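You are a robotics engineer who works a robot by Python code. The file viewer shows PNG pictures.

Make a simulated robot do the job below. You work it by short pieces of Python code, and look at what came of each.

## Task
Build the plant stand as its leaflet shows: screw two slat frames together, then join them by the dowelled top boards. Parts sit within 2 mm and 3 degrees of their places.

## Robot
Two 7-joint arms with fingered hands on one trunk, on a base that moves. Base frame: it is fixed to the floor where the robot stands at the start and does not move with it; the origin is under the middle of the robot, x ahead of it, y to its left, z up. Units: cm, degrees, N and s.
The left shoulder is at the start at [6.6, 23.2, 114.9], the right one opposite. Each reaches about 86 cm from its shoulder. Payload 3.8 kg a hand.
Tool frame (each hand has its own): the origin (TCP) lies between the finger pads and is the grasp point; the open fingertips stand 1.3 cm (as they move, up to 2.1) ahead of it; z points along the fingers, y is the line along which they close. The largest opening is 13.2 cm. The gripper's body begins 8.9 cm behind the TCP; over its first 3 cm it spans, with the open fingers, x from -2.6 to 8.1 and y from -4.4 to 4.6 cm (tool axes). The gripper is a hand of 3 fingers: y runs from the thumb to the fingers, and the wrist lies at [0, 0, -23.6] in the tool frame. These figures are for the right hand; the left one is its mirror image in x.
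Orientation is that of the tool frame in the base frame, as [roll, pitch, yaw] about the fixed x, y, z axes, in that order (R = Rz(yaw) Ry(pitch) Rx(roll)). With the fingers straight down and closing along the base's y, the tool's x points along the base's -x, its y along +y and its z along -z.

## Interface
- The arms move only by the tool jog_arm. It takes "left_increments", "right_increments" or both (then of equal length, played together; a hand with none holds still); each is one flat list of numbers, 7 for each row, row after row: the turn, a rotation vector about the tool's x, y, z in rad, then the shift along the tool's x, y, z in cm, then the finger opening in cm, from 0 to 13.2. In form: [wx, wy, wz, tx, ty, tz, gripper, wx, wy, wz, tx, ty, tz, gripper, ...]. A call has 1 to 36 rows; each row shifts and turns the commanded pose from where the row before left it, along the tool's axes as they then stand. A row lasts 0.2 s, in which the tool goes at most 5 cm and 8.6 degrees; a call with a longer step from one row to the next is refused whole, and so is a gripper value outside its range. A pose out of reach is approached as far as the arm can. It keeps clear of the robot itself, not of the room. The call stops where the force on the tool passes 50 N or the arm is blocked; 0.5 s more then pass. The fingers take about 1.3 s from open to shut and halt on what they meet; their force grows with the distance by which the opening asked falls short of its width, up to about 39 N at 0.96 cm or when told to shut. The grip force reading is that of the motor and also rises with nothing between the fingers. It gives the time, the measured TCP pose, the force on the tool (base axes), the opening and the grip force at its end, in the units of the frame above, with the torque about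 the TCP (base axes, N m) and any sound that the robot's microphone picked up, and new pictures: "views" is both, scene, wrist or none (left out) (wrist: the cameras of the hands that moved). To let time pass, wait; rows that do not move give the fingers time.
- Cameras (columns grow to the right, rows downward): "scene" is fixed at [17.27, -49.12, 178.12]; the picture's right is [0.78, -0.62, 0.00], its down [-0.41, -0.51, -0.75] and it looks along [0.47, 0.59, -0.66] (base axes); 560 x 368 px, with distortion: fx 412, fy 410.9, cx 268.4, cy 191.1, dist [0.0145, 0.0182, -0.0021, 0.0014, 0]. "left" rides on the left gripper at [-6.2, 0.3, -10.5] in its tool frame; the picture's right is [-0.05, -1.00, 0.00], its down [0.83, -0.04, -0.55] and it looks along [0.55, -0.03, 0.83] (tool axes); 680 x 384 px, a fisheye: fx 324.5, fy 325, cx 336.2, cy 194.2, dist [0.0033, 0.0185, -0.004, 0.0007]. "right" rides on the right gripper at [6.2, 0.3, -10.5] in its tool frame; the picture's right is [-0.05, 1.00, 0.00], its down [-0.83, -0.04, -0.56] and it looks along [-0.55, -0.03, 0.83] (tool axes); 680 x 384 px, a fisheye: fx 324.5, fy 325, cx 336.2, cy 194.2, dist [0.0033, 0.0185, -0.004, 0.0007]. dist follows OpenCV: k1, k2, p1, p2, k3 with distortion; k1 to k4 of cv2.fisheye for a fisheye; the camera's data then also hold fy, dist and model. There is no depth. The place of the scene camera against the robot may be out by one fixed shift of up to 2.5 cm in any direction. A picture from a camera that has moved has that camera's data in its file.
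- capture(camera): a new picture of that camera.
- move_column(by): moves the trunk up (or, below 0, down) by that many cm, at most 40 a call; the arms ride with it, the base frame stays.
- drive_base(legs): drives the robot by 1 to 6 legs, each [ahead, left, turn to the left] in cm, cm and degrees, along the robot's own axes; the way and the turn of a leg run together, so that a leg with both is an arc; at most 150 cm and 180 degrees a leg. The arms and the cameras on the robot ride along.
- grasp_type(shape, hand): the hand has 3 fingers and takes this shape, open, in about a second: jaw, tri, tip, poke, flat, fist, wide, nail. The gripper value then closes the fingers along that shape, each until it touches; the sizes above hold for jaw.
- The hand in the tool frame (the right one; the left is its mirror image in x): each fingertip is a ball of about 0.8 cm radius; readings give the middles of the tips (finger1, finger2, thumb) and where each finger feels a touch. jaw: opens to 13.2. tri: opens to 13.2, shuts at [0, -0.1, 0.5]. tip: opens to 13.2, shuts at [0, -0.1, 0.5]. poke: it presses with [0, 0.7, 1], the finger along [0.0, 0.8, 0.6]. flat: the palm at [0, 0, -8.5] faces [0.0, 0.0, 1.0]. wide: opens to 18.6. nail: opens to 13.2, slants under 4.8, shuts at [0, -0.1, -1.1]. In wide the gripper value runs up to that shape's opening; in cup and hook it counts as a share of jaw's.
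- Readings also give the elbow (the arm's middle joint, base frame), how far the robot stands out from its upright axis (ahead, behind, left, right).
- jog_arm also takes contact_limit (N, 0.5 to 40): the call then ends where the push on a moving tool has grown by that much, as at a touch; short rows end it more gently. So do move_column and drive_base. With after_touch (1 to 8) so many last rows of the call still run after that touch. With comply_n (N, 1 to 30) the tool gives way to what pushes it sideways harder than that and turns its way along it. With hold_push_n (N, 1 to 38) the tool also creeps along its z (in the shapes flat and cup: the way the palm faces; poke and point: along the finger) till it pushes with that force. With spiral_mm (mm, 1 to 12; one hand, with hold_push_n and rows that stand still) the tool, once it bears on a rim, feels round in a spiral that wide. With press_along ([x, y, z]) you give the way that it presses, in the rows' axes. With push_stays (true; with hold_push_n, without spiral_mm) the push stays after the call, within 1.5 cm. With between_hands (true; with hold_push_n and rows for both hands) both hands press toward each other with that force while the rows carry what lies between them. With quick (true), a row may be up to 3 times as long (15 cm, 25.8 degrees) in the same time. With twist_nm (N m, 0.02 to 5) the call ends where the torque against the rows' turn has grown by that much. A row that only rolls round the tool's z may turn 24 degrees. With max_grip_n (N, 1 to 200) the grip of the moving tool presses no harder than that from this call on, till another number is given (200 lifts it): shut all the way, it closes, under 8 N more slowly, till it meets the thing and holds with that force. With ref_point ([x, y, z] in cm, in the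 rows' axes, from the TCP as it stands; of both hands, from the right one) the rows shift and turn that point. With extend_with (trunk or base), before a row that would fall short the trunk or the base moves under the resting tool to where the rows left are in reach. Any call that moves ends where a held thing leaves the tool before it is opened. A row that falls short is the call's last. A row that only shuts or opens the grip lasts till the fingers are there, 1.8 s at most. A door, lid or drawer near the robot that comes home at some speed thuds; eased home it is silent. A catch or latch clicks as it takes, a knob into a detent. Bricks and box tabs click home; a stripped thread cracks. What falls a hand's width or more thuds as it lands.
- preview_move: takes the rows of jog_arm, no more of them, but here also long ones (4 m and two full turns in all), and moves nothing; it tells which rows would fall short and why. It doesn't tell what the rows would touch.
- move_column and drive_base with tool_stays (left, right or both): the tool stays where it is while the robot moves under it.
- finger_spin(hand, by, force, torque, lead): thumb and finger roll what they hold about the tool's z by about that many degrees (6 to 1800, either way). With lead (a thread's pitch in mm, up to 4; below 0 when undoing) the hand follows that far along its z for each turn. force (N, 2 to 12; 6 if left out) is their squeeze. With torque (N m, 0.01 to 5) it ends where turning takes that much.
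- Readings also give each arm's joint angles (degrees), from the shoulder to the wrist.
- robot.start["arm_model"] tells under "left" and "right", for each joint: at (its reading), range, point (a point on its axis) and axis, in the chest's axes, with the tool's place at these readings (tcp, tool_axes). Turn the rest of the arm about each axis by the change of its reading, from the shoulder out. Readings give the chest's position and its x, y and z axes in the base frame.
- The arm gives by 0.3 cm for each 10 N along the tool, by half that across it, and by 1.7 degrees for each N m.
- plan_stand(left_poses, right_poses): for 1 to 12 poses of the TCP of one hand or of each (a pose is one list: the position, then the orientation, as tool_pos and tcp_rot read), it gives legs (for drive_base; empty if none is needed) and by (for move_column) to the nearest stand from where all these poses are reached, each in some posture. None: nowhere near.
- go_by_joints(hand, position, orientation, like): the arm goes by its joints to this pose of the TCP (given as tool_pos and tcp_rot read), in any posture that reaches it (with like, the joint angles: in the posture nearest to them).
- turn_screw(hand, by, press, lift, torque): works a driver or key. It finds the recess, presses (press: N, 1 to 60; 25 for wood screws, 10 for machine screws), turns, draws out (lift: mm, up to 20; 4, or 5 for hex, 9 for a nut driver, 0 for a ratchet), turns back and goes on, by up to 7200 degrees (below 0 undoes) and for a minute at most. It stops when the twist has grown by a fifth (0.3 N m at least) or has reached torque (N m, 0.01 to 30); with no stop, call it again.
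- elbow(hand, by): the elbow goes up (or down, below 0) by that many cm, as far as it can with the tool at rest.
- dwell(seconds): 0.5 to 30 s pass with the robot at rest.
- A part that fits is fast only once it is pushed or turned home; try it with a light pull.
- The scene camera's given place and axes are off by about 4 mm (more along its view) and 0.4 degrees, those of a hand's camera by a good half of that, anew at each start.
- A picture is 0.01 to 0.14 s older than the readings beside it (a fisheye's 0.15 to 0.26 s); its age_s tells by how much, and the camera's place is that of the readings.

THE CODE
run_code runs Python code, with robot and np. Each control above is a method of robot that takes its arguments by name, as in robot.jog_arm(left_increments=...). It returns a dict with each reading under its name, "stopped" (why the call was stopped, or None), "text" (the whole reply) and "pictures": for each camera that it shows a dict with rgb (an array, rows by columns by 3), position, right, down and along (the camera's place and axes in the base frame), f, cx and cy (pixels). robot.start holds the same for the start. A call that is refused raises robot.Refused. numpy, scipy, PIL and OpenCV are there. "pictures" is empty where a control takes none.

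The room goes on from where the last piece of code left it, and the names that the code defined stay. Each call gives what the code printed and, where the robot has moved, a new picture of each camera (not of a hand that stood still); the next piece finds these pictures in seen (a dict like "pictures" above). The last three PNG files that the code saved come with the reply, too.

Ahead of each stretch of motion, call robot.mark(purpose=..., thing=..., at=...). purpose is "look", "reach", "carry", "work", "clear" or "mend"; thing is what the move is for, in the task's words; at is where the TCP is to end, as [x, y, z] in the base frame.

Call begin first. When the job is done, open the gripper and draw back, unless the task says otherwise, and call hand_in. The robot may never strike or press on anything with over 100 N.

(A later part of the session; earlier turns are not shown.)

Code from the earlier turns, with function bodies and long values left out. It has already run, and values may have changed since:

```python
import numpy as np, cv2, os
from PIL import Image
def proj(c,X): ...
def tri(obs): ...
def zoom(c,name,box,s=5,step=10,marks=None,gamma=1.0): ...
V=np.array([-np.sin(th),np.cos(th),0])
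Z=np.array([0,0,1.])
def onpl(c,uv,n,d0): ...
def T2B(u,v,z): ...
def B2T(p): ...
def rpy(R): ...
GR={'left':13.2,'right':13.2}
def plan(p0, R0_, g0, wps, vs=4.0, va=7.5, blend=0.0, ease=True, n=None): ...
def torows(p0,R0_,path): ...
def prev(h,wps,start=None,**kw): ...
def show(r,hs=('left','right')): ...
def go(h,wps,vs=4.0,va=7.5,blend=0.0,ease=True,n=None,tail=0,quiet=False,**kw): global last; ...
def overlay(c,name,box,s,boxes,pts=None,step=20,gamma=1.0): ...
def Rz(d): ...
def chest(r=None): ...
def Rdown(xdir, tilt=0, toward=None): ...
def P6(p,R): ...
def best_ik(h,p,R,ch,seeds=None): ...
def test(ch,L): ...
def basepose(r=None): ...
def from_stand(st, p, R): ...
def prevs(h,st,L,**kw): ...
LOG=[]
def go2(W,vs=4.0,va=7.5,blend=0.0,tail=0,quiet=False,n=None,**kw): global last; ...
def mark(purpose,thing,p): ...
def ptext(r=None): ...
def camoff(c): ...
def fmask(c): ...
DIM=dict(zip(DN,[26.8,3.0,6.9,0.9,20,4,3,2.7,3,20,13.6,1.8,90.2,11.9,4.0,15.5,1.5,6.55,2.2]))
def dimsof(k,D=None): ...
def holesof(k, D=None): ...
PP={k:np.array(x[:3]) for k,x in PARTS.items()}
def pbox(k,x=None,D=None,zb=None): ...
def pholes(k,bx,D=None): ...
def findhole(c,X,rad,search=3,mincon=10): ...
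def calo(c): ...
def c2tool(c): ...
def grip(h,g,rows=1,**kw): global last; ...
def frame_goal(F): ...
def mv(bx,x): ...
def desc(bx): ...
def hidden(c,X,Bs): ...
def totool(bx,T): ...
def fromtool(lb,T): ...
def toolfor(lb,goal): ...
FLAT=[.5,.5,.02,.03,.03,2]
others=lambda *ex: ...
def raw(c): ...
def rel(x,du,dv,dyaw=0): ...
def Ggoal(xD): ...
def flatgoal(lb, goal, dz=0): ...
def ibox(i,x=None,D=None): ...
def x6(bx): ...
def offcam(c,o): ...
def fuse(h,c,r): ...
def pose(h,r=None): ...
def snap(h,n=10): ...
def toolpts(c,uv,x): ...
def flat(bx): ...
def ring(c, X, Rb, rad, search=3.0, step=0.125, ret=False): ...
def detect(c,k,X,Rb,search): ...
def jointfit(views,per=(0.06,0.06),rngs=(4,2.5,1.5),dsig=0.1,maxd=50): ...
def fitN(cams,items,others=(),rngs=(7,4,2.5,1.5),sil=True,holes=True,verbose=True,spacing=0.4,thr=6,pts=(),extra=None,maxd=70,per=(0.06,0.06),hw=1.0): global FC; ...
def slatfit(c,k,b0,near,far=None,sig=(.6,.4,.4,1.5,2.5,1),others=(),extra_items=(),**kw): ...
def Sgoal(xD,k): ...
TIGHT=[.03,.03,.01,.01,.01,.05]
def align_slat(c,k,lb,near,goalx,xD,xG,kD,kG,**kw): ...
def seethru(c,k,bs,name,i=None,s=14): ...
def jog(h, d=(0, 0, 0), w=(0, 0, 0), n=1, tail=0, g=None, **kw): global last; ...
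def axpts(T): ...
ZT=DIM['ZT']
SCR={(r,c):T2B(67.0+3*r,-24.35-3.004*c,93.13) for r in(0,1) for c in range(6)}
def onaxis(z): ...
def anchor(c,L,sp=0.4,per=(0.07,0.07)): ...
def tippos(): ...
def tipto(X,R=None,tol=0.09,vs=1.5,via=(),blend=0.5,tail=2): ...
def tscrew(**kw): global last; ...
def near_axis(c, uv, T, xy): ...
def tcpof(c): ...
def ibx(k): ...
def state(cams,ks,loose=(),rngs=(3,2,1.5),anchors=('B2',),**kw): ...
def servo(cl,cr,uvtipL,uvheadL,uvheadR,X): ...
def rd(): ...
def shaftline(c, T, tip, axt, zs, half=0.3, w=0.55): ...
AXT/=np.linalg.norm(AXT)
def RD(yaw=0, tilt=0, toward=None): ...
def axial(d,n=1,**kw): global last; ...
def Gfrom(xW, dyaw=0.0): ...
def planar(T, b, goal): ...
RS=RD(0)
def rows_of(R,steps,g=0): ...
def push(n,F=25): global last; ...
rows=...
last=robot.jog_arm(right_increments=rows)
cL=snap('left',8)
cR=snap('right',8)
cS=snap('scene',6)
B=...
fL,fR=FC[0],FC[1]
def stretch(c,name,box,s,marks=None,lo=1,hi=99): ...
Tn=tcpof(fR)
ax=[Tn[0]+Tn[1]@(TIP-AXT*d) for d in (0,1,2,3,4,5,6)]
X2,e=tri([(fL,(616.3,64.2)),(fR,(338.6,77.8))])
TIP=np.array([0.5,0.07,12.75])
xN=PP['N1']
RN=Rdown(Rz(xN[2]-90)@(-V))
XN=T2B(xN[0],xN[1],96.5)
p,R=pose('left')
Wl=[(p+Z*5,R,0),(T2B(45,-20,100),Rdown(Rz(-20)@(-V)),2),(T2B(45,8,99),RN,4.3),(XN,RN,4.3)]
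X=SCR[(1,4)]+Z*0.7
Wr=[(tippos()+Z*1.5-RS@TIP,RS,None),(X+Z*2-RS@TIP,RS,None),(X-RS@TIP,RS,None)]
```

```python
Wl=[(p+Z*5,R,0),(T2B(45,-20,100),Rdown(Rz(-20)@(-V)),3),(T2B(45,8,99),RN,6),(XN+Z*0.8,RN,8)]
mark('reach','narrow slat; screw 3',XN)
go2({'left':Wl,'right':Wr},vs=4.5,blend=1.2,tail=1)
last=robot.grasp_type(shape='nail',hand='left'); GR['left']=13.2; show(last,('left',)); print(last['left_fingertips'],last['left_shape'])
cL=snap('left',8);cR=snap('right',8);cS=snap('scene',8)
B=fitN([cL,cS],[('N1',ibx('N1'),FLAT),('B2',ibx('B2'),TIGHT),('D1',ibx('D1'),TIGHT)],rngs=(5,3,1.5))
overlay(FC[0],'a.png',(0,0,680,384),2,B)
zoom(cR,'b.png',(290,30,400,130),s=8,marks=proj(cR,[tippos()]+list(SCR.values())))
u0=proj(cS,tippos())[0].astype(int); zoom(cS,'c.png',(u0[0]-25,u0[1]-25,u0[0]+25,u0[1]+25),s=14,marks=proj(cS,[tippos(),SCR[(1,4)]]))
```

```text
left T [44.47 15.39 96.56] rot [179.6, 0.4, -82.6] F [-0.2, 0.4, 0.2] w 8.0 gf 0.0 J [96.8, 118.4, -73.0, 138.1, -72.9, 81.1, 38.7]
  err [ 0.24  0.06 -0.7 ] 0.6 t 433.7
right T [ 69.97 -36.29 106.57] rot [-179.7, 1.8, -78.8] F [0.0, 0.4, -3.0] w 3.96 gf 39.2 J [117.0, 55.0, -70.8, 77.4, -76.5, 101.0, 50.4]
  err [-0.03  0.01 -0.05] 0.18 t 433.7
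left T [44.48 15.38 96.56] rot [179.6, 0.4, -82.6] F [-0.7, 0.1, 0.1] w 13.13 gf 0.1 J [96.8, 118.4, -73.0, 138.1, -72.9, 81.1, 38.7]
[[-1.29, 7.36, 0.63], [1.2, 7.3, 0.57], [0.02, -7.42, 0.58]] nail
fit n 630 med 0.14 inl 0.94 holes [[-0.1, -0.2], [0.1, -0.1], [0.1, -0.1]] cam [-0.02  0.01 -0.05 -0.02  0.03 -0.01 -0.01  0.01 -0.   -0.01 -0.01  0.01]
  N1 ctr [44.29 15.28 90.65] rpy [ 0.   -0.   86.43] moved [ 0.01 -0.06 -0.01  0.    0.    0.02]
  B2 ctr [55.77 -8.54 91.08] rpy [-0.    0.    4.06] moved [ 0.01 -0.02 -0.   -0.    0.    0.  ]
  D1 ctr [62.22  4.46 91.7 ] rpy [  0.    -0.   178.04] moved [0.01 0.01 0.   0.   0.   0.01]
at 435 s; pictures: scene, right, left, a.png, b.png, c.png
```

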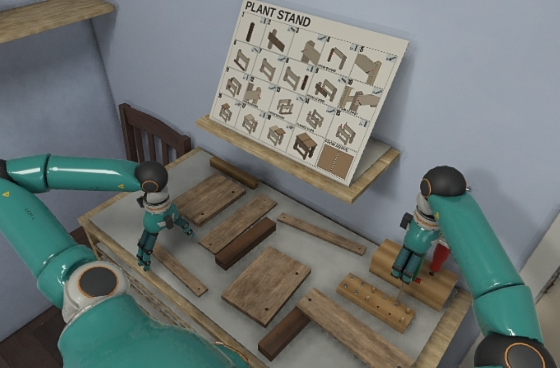

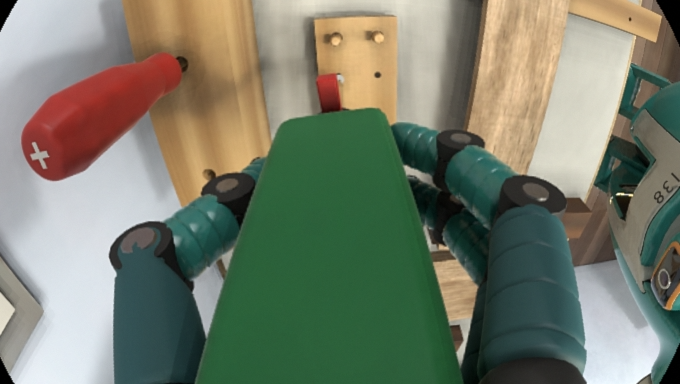

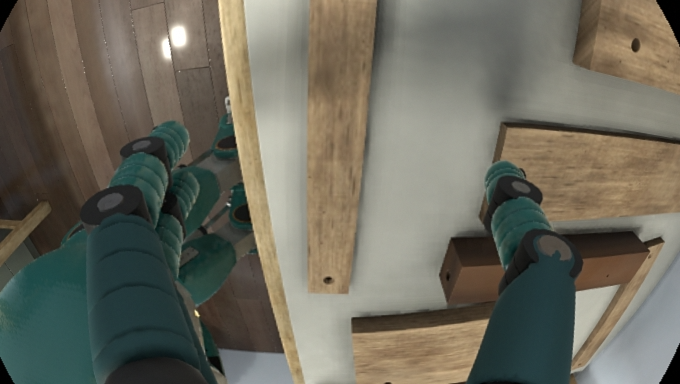

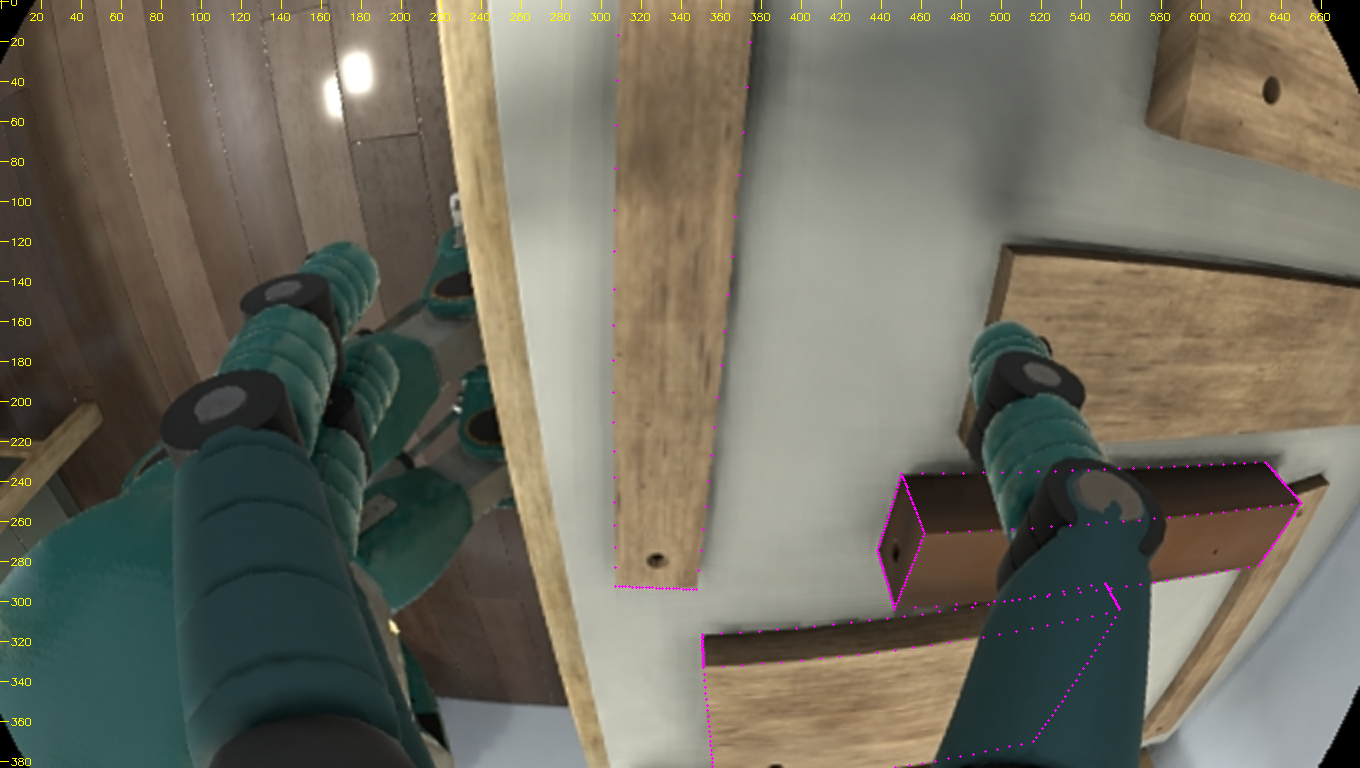

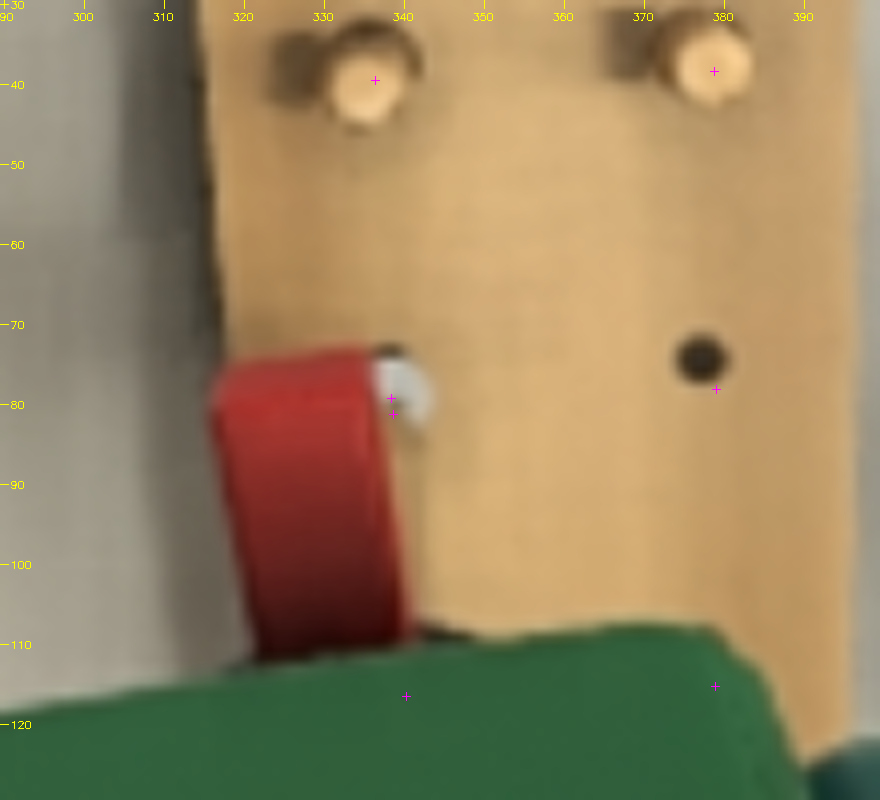

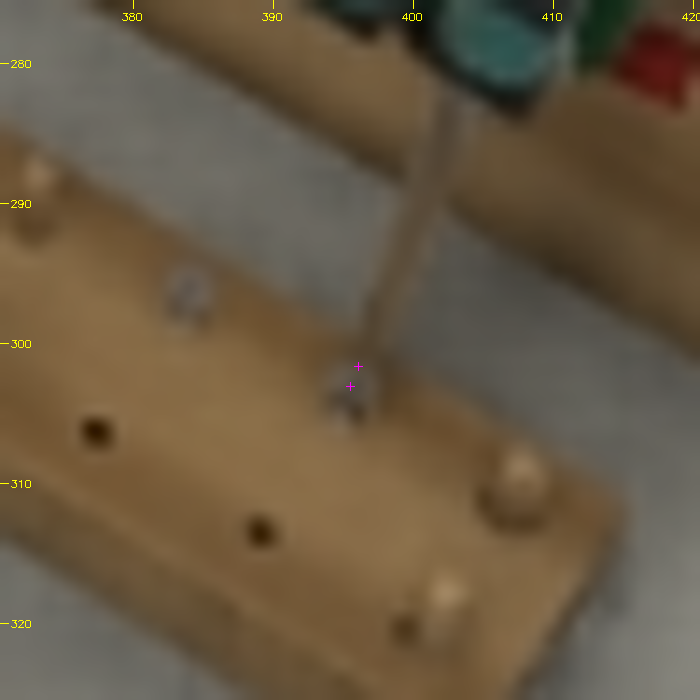

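```python
PP['N1']=flat(B[0]); xN=PP['N1']; RN=Rdown(Rz(xN[2]-90)@(-V))
bD=B[2]; n=bD[1][:,0]; Xd=onpl(FC[0],(448,276.5),n,(bD[0]+n*DIM['Ll']/2)@n)[0]; print('dowel hole in D frame',(Xd-bD[0])@bD[1])
zoom(cL,'b.png',(425,225,485,315),s=9,gamma=0.6,marks=proj(FC[0],[bD[0]+n*DIM['Ll']/2]))
X=T2B(xN[0],xN[1],93.0); mark('reach','narrow slat',X-Z*2.5)
go('left',[(X,RN,4.2)],vs=2,tail=3)
print(last['left_fingertips'],last['left_grip_width'])
cL=snap('left',6)
B=fitN([cL],[('N1',ibx('N1'),[.05,.05,.01,.01,.01,.1])],rngs=(5,3,1.5))
overlay(FC[0],'a.png',(140,0,540,384),2,B); print('slat in tool',totool(B[0],tcpof(FC[0]))[0])
```

```text
dowel hole in D frame [9.98 0.43 0.16]
left T [44.32 15.24 93.08] rot [179.9, 0.2, -82.6] F [0.2, 0.3, 0.1] w 4.6 gf 3.6 J [92.3, 117.5, -76.2, 140.0, -78.5, 74.7, 40.2]
  err [ 0.07 -0.09  0.13] 0.24 t 436.9
[[-1.24, 2.82, -1.09], [1.24, 2.81, -1.15], [0.06, -3.33, -0.77]] 4.6
fit n 101 med 0.19 inl 1.0 holes [[-0.1, -0.3]] cam [-0.02  0.01  0.01 -0.01 -0.01  0.  ]
  N1 ctr [44.31 15.29 90.65] rpy [ 0.   -0.   86.45] moved [ 0.01  0.01  0.    0.   -0.    0.01]
slat in tool [-0.1   0.04  2.47]
at 437 s; pictures: scene, left, b.png, a.png
```

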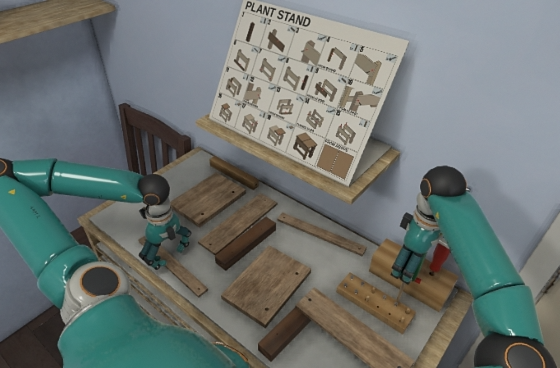

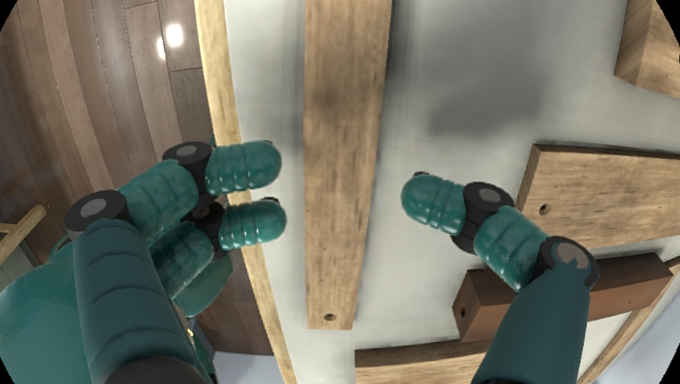

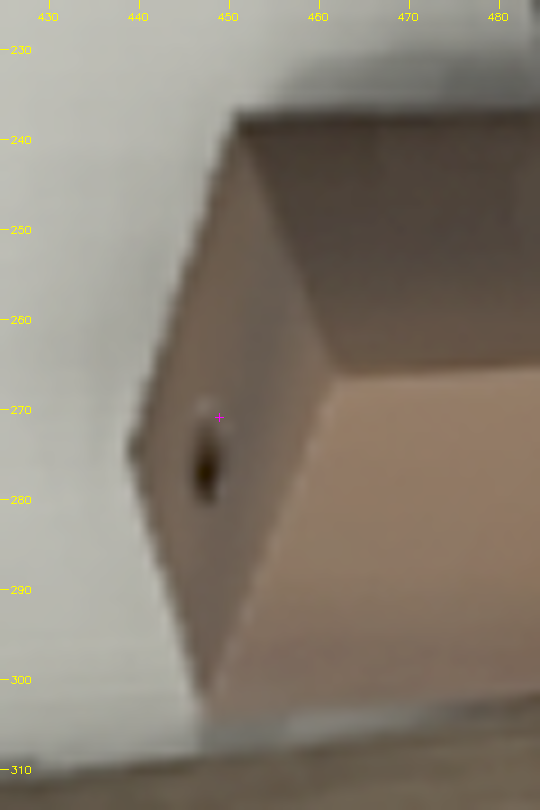

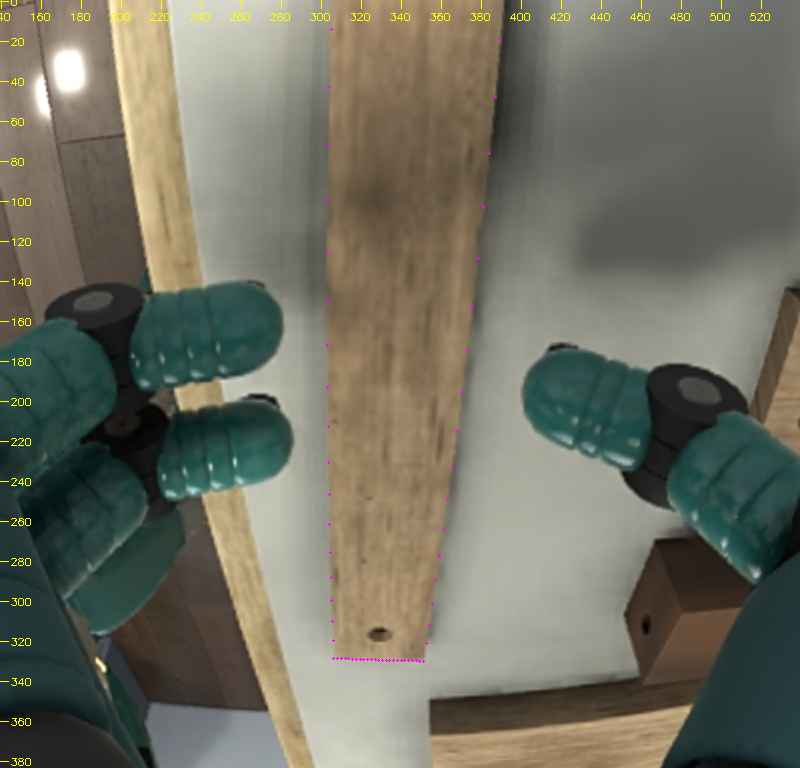

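```python
p,R=pose('left'); X=T2B(xN[0],xN[1],90.75)+R[:,1]*0.2
go('left',[(X,RN,4.2)],vs=1.2,tail=0); print(last['left_fingertips'])
last=robot.jog_arm(left_increments=[0,0,0,0,0,0,4.2]*3,hold_push_n=3); show(last,('left',)); print(last['left_fingertips']); ptext()
```

```text
left T [43.96 15.48 90.8 ] rot [-179.6, -0.1, -82.6] F [0.3, 0.3, -0.2] w 4.05 gf 0.0 J [89.1, 117.1, -78.5, 140.9, -82.7, 70.1, 41.0]
  err [-0.03  0.03 -0.02] 0.48 t 438.2
[[-1.24, 2.82, -1.09], [1.16, 3.03, -1.06], [0.02, -2.94, -1.16]]
left T [44.04 15.5  90.43] rot [-179.6, -0.1, -82.6] F [-0.2, 0.3, 0.1] w 4.05 gf 0.1 J [88.7, 116.8, -78.7, 140.9, -83.2, 69.8, 41.2]
[[-1.24, 2.82, -1.09], [1.16, 3.03, -1.06], [0.02, -2.94, -1.16]]
right_touch: [[1.12, 1.99, 0.5], [-1.24, 2.15, 0.51], [0.06, -2.13, 0.24]]
at 439 s; pictures: scene, left
```

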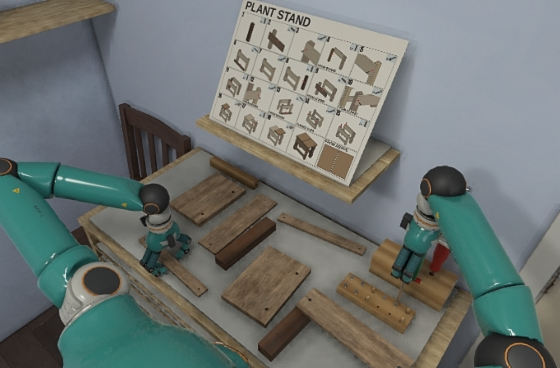

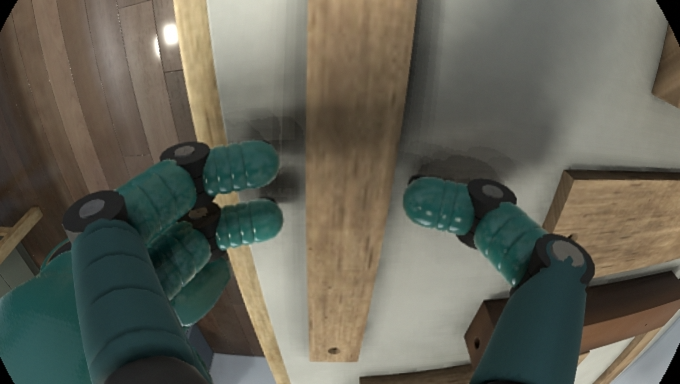

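```python
last=robot.jog_arm(left_increments=[0,0,0,0,-0.22,0.1,4.2]+[0,0,0,0,0,0.1,4.2]+[0,0,0,0,0,0,4.2]*3,hold_push_n=3); show(last,('left',)); print(last['left_fingertips']); ptext()
if last['left_force'][2]>1.5:
    grip('left',0,rows=1,max_grip_n=5,hold_push_n=3); show(last,('left',))
cL=snap('left',3)
```

```text
left T [44.25 15.26 89.82] rot [-179.6, -0.1, -82.6] F [-0.2, 0.0, 0.7] w 4.05 gf 0.0 J [87.9, 115.9, -79.2, 140.5, -84.4, 68.9, 41.7]
[[-1.24, 2.82, -1.09], [1.16, 3.03, -1.06], [0.02, -2.94, -1.16]]
left_touch: [[-1.3, 2.48, -0.28], -, -]
right_touch: [[1.08, 1.97, 0.41], [-1.25, 2.16, 0.51], [0.04, -2.11, 0.14]]
at 441 s; pictures: scene, left
```

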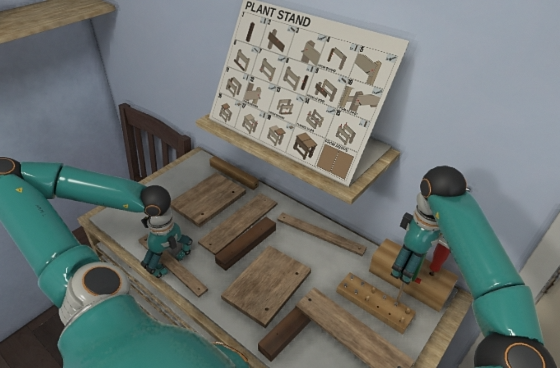

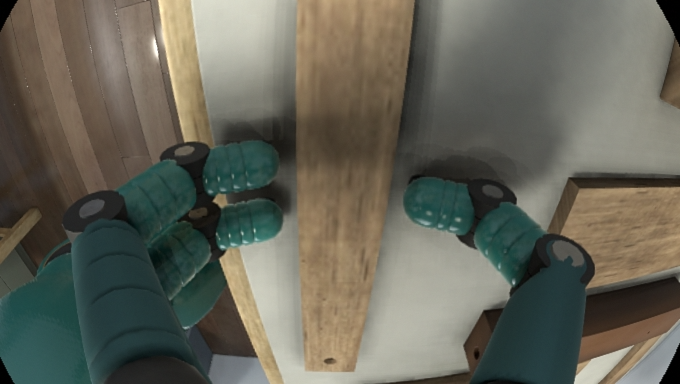

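```python
last=robot.jog_arm(left_increments=[0,0,0,0,0,0,4.2]*2,hold_push_n=3); show(last,('left',)); ptext()
grip('left',0,rows=1,max_grip_n=5,hold_push_n=3); show(last,('left',))
cL=snap('left',3); Image.fromarray(cv2.resize(cL['rgb'][60:330,180:520],None,fx=3,fy=3,interpolation=cv2.INTER_CUBIC)).save('a.png')
```

```text
left T [44.18 15.31 89.72] rot [-179.7, -0.2, -82.7] F [0.5, 1.3, 3.2] w 4.14 gf 0.1 J [87.7, 115.9, -79.2, 140.5, -84.5, 68.9, 41.8]
left_touch: [[-1.3, 2.48, -0.33], [1.03, 2.4, -0.33], [0.02, -3.01, -0.26]]
right_touch: [[0.97, 1.92, 0.54], [-1.26, 2.2, 0.46], [0.1, -2.04, 0.21]]
left grip 3.2 0.0 F [-0.1, 0.2, 2.4] tips [[-1.19, 2.14, -1.07], [1.15, 2.23, -1.03], [-0.04, -2.53, -1.22]] 
left_touch: [[-1.17, 1.75, -0.49], [1.05, 1.7, -0.47], [-0.01, -2.19, -0.47]]
right_touch: [[1.03, 1.96, 0.45], [-1.22, 2.18, 0.48], [0.05, -2.06, 0.19]]
left T [44.18 15.3  89.73] rot [-179.7, -0.2, -82.7] F [-0.1, 0.2, 2.4] w 3.2 gf 0.0 J [87.8, 115.9, -79.2, 140.5, -84.5, 68.9, 41.8]
at 442 s; pictures: scene, left, a.png
```

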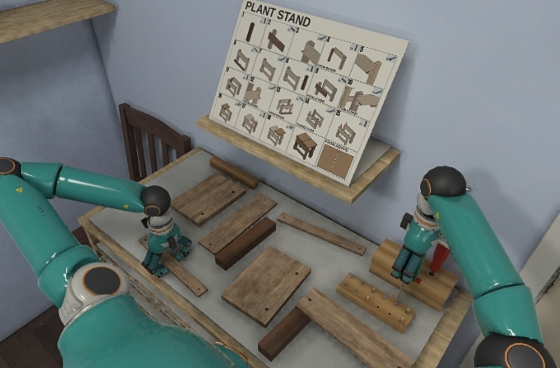

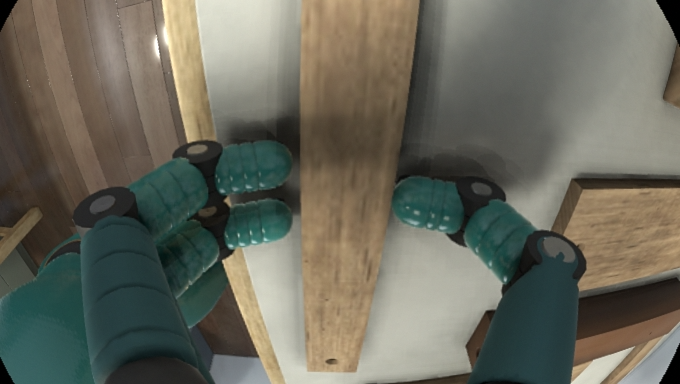

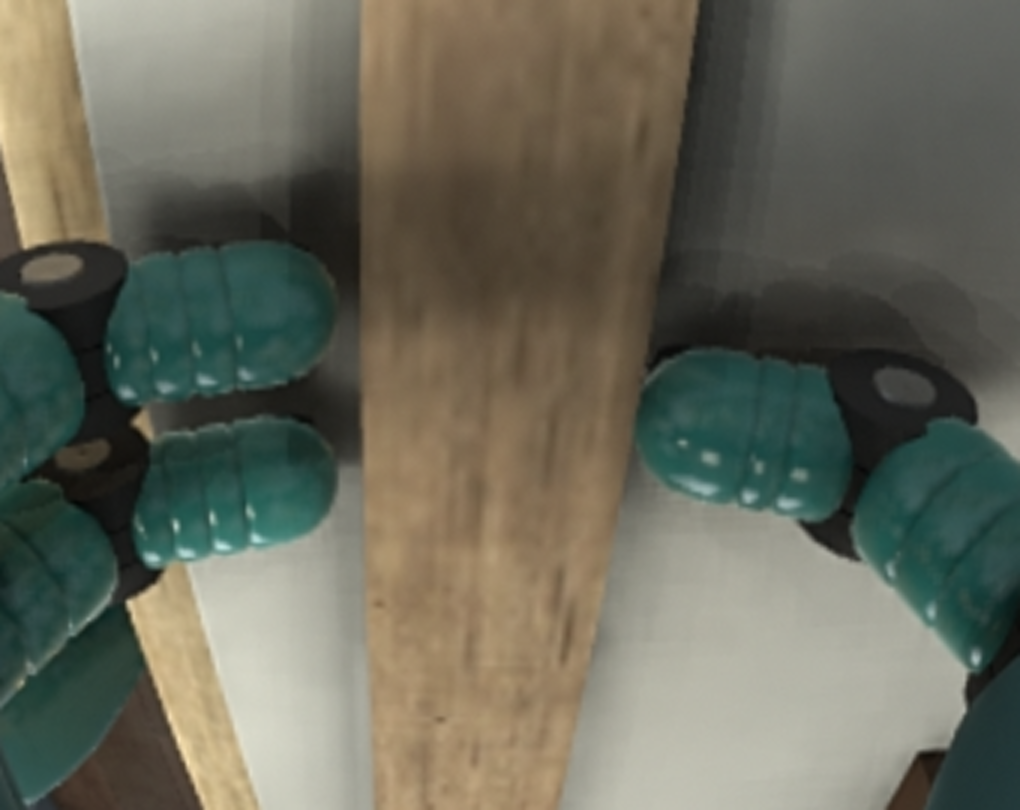

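```python
grip('left',0,rows=4,max_grip_n=5,hold_push_n=3); show(last,('left',))
cL=snap('left',3); Image.fromarray(cv2.resize(cL['rgb'][60:330,180:520],None,fx=3,fy=3,interpolation=cv2.INTER_CUBIC)).save('a.png')
p,R=pose('left'); mark('carry','narrow slat',p+Z*2.4)
last=robot.jog_arm(left_increments=[0,0,0,0,0,-0.8,0]*3+[0,0,0,0,0,0,0]*2); show(last,('left',)); print(last['left_fingertips']); ptext()
cL=snap('left',5); Image.fromarray(cv2.resize(cL['rgb'][:,180:520],None,fx=3,fy=3,interpolation=cv2.INTER_CUBIC)).save('b.png')
```

```text
left grip 2.69 5.3 F [-1.7, -0.5, 3.0] tips [[-1.23, 1.96, -1.03], [1.21, 2.05, -1.08], [0.0, -2.39, -1.17]] 
left_touch: [[-1.2, 1.59, -0.8], [1.07, 1.62, -0.76], [0.03, -1.66, -1.05]]
right_touch: [[1.13, 1.93, 0.48], [-1.2, 2.16, 0.48], [0.15, -2.16, 0.12]]
left T [44.17 15.29 89.69] rot [-179.7, -0.2, -82.7] F [-1.7, -0.5, 3.0] w 2.69 gf 5.3 J [87.7, 115.9, -79.2, 140.6, -84.6, 68.8, 41.9]
left T [44.09 15.43 91.86] rot [-179.6, -0.3, -82.6] F [-0.1, -0.7, -0.4] w 2.62 gf 4.5 J [89.7, 117.7, -76.5, 140.5, -80.4, 71.9, 40.2]
[[-1.23, 1.96, -1.03], [1.16, 2.0, -1.05], [0.0, -2.39, -1.17]]
left_touch: [[-1.25, 1.37, -1.13], [1.14, 1.45, -1.03], [-0.06, -1.74, -1.06]]
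right_touch: [[1.13, 2.05, 0.49], [-1.2, 2.23, 0.49], [0.15, -2.05, 0.21]]
at 444 s; pictures: scene, left, a.png, b.png
```

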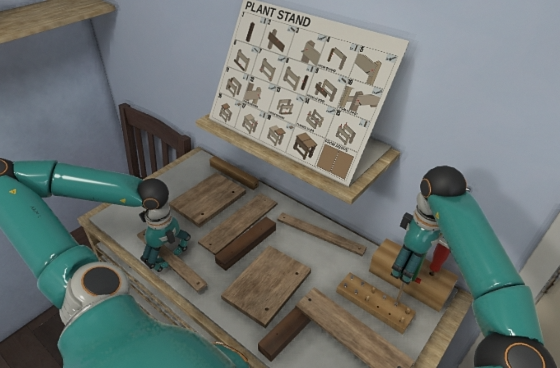

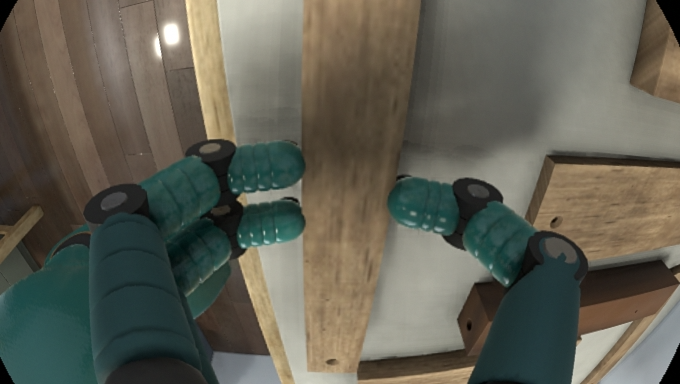

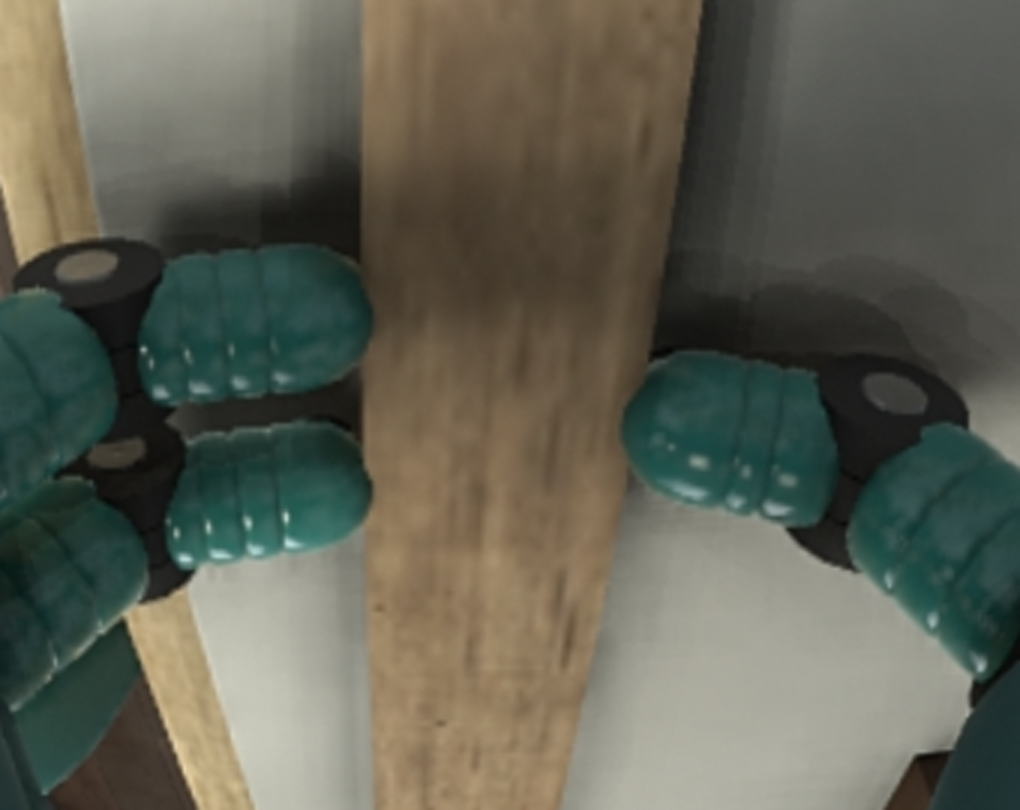

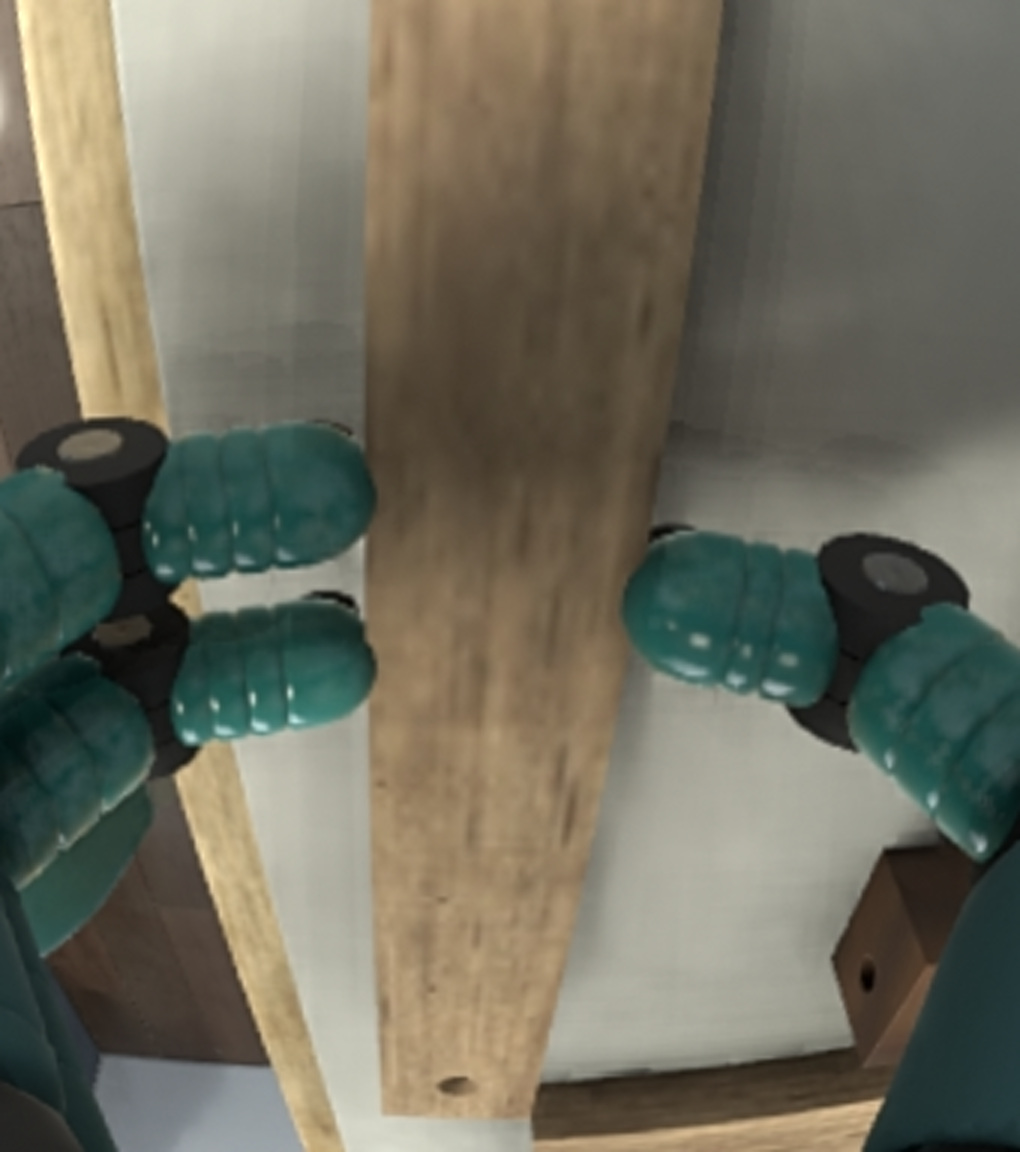

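```python
cS=snap('scene',8); cR=snap('right',6)
T=c2tool(cL); b0=(ibx('N1')[0]+Z*2.15,ibx('N1')[1],ibx('N1')[2])
B=fitN([cL,cS,cR],[('N1',b0,[.3,.3,.3,1.5,1.5,1]),('B2',ibx('B2'),TIGHT),('D1',ibx('D1'),TIGHT),('D2',ibx('D2'),[.1,.1,.02,.02,.02,.3]),('W2*',ibx('W2'),[.1,.1,.02,.02,.02,.3]),('G1',ibx('G1'),[.1,.1,.02,.02,.02,.3])],rngs=(6,3,1.5))
lbN=totool(B[0],tcpof(FC[0])); print('in tool',lbN[0],rpy(lbN[1]))
overlay(FC[0],'a.png',(140,0,540,384),2,B[:1])
for k,b in zip(('D2','W2','G1'),B[3:]): PP[k]=flat(b)
def Ngoal(kD,kG):
    a=pholes(kD,ibx(kD))[1]; b=pholes(kG,ibx(kG))[1]; m=B2T((a+b)/2); d=B2T(a-b); print('pilots',B2T(a),B2T(b),'spacing',np.hypot(d[0],d[1]).round(2))
    return np.array([m[0],m[1],np.degrees(np.arctan2(d[1],d[0]))])
gN=Ngoal('D2','G1'); print(gN)
goalN=pbox('N1',gN,zb=ZT+DIM['tD']); pg,Rg=toolfor(lbN,goalN); print(B2T(pg),rpy(Rg))
p,R=pose('left')
Wl=[(T2B(44.5,14,95.3),R,None),(T2B(45,-5,95.6),Rg,None),(pg+Z*2.6+V*3,Rg,None),(pg+Z*1.0,Rg,None)]
print(prev('left',Wl,vs=3.2,blend=1))
```

```text
fit n 914 med 0.12 inl 0.95 holes [[0.2, -0.1], [0.2, -0.1], [0.1, -0.1], [-0.5, -0.2], [0.1, -1.4]] cam [-0.    0.01 -0.01 -0.01  0.02  0.01 -0.02  0.   -0.   -0.01 -0.01  0.    0.01  0.02  0.02 -0.05  0.01 -0.03]
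  N1 ctr [44.36 15.36 92.81] rpy [-0.41  0.17 86.34] moved [ 0.06  0.08  0.01 -0.19 -0.4  -0.09]
  B2 ctr [55.78 -8.54 91.08] rpy [-0.    0.    4.06] moved [ 0.02 -0.02 -0.   -0.    0.   -0.  ]
  D1 ctr [62.22  4.47 91.69] rpy [  0.    -0.   178.04] moved [ 0.01  0.02 -0.   -0.    0.    0.  ]
  D2 ctr [ 51.11 -20.71  91.7 ] rpy [ 0.    0.   -2.99] moved [-0.03 -0.    0.01  0.    0.   -0.11]
  W2* ctr [ 56.44 -32.4   93.62] rpy [ -0.    0.  -93.2] moved [-0.04 -0.05 -0.    0.    0.   -0.21]
  G1 ctr [ 49.76 -44.15  91.67] rpy [-0.    0.   -2.98] moved [-0.04 -0.11  0.   -0.    0.   -0.13]
in tool [-0.07 -0.2  -0.88] [179.99   0.1  179.93]
pilots [ 45.68 -19.98  93.18] [ 44.32 -43.67  93.14] spacing 23.74
[ 45.   -31.82  86.72]
[ 44.8  -31.89  92.74] [179.99  -0.1  -82.25]
every row is in reach
left fingertips at the last pose, as now bent (base frame): [[48.2, -21.6, 94.8], [48.5, -24.0, 94.8], [52.7, -22.2, 94.9]]
at 444 s; pictures: scene, a.png
```

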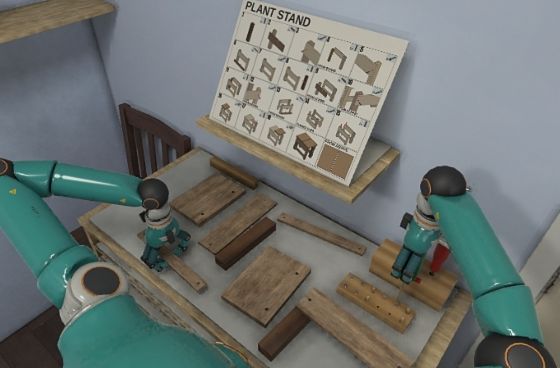

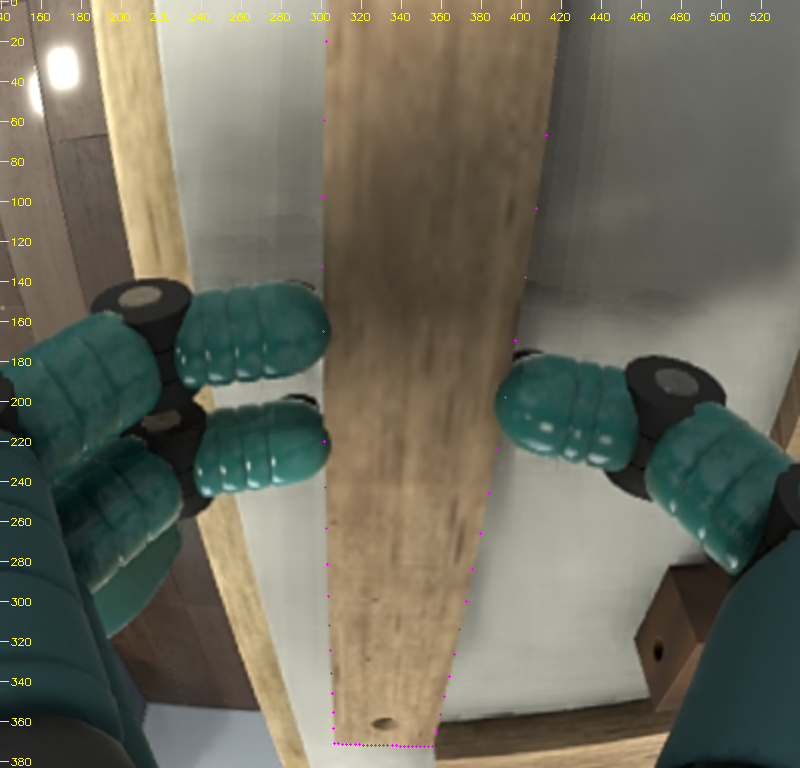

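```python
def pickrows(down=1.55,up=(0.3,0.4,0.5,0.7,0.9,1.0,0.8,0.4)):
    rows=[]
    for d in [down*w for w in (.2,.2,.17,.15,.14,.14)]+[0,0,0]+[-a for a in up]: rows+=[0,0,0]+[float(a) for a in AXT*d]+[0]
    return rows
def both(lpath,lst,rrows,tail=2,**kw):
    global last
    L=torows(*lst,lpath); n=max(len(L),len(rrows))//7+tail
    L=L+[0,0,0,0,0,0,L[-1]]*(n-len(L)//7); Rr=rrows+[0,0,0,0,0,0,rrows[-1]]*(n-len(rrows)//7)
    for i in range(0,7*n,252):
        last=robot.jog_arm(left_increments=L[i:i+252],right_increments=Rr[i:i+252],**kw)
        if last['stopped']: break
    GR['left']=L[-1]; show(last)
st=pose('left'); path=plan(*st,0,Wl,3.2,7.5,1.0)
print(len(path), B2T(tippos()-SCR[(1,4)]))
mark('carry','narrow slat; screw 3 onto the bit',pg+Z)
both(path,st,pickrows(1.55))
cL=snap('left',8);cR=snap('right',6);cS=snap('scene',6)
B=fitN([cL,cS,cR],[('N1',fromtool(lbN,c2tool(cL)),[.1,.1,.1,.7,.7,.3]),('B2',ibx('B2'),TIGHT),('D2',ibx('D2'),[.06,.06,.02,.02,.02,.2]),('W2',ibx('W2'),[.06,.06,.02,.02,.02,.2]),('G1',ibx('G1'),[.1,.1,.02,.02,.02,.3])],rngs=(5,3,1.5))
overlay(FC[0],'a.png',(0,0,680,384),2,B)
zoom(cR,'b.png',(290,30,400,130),s=8,marks=proj(cR,[tippos(),tippos()-Z*2.25]))
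print('holes',B2T(pholes('N1',B[0])),'pilots',B2T(pholes('D2',B[2])[1]),B2T(pholes('G1',B[4])[1]))
```

```text
18 [-0.02 -0.03  0.63]
STOPPED stopped in row 17 (left hand): the held thing left the tool; the commanded pose is now the measured one
left T [ 45.1  -26.88  95.25] rot [179.9, 0.1, -82.2] F [0.0, 1.0, 0.5] w 1.38 gf 0.1 J [107.7, 26.3, -64.7, 115.0, -86.2, 98.2, 108.5]
right T [ 70.1  -36.14 109.46] rot [-179.7, 1.7, -78.8] F [-0.7, -0.2, -2.8] w 3.96 gf 39.3 J [119.1, 54.2, -69.4, 74.6, -76.0, 104.3, 49.6]
fit n 497 med 0.19 inl 0.91 holes [[0.0, 0.1], [-0.0, -0.5], [0.2, -0.1], [0.2, -1.2]] cam [-0.1  -0.03  0.07 -0.01 -0.01 -0.01 -0.01 -0.01  0.    0.01 -0.01 -0.    0.03 -0.05  0.    0.01  0.01 -0.03]
  N1 ctr [ 45.17 -26.78  96.04] rpy [ 0.06  1.27 86.99] moved [-0.17  0.08 -0.15 -1.5   0.03  0.19]
  B2 ctr [55.79 -8.53 91.08] rpy [-0.    0.    4.06] moved [ 0.03 -0.    0.   -0.    0.   -0.  ]
  D2 ctr [ 51.13 -20.71  91.7 ] rpy [-0.    0.   -2.98] moved [ 0.02  0.01  0.   -0.    0.    0.01]
  W2 ctr [ 56.49 -32.41  93.63] rpy [ -0.     0.   -93.35] moved [ 0.05 -0.01  0.01  0.    0.   -0.15]
  G1 ctr [ 49.75 -44.13  91.67] rpy [-0.    0.   -2.95] moved [-0.01  0.02  0.   -0.    0.    0.03]
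holes [[ 45.79 -14.99  96.22]
 [ 44.56 -38.55  96.75]] pilots [ 45.7  -19.97  93.18] [ 44.31 -43.65  93.14]
at 449 s; pictures: scene, right, left, a.png, b.png
```

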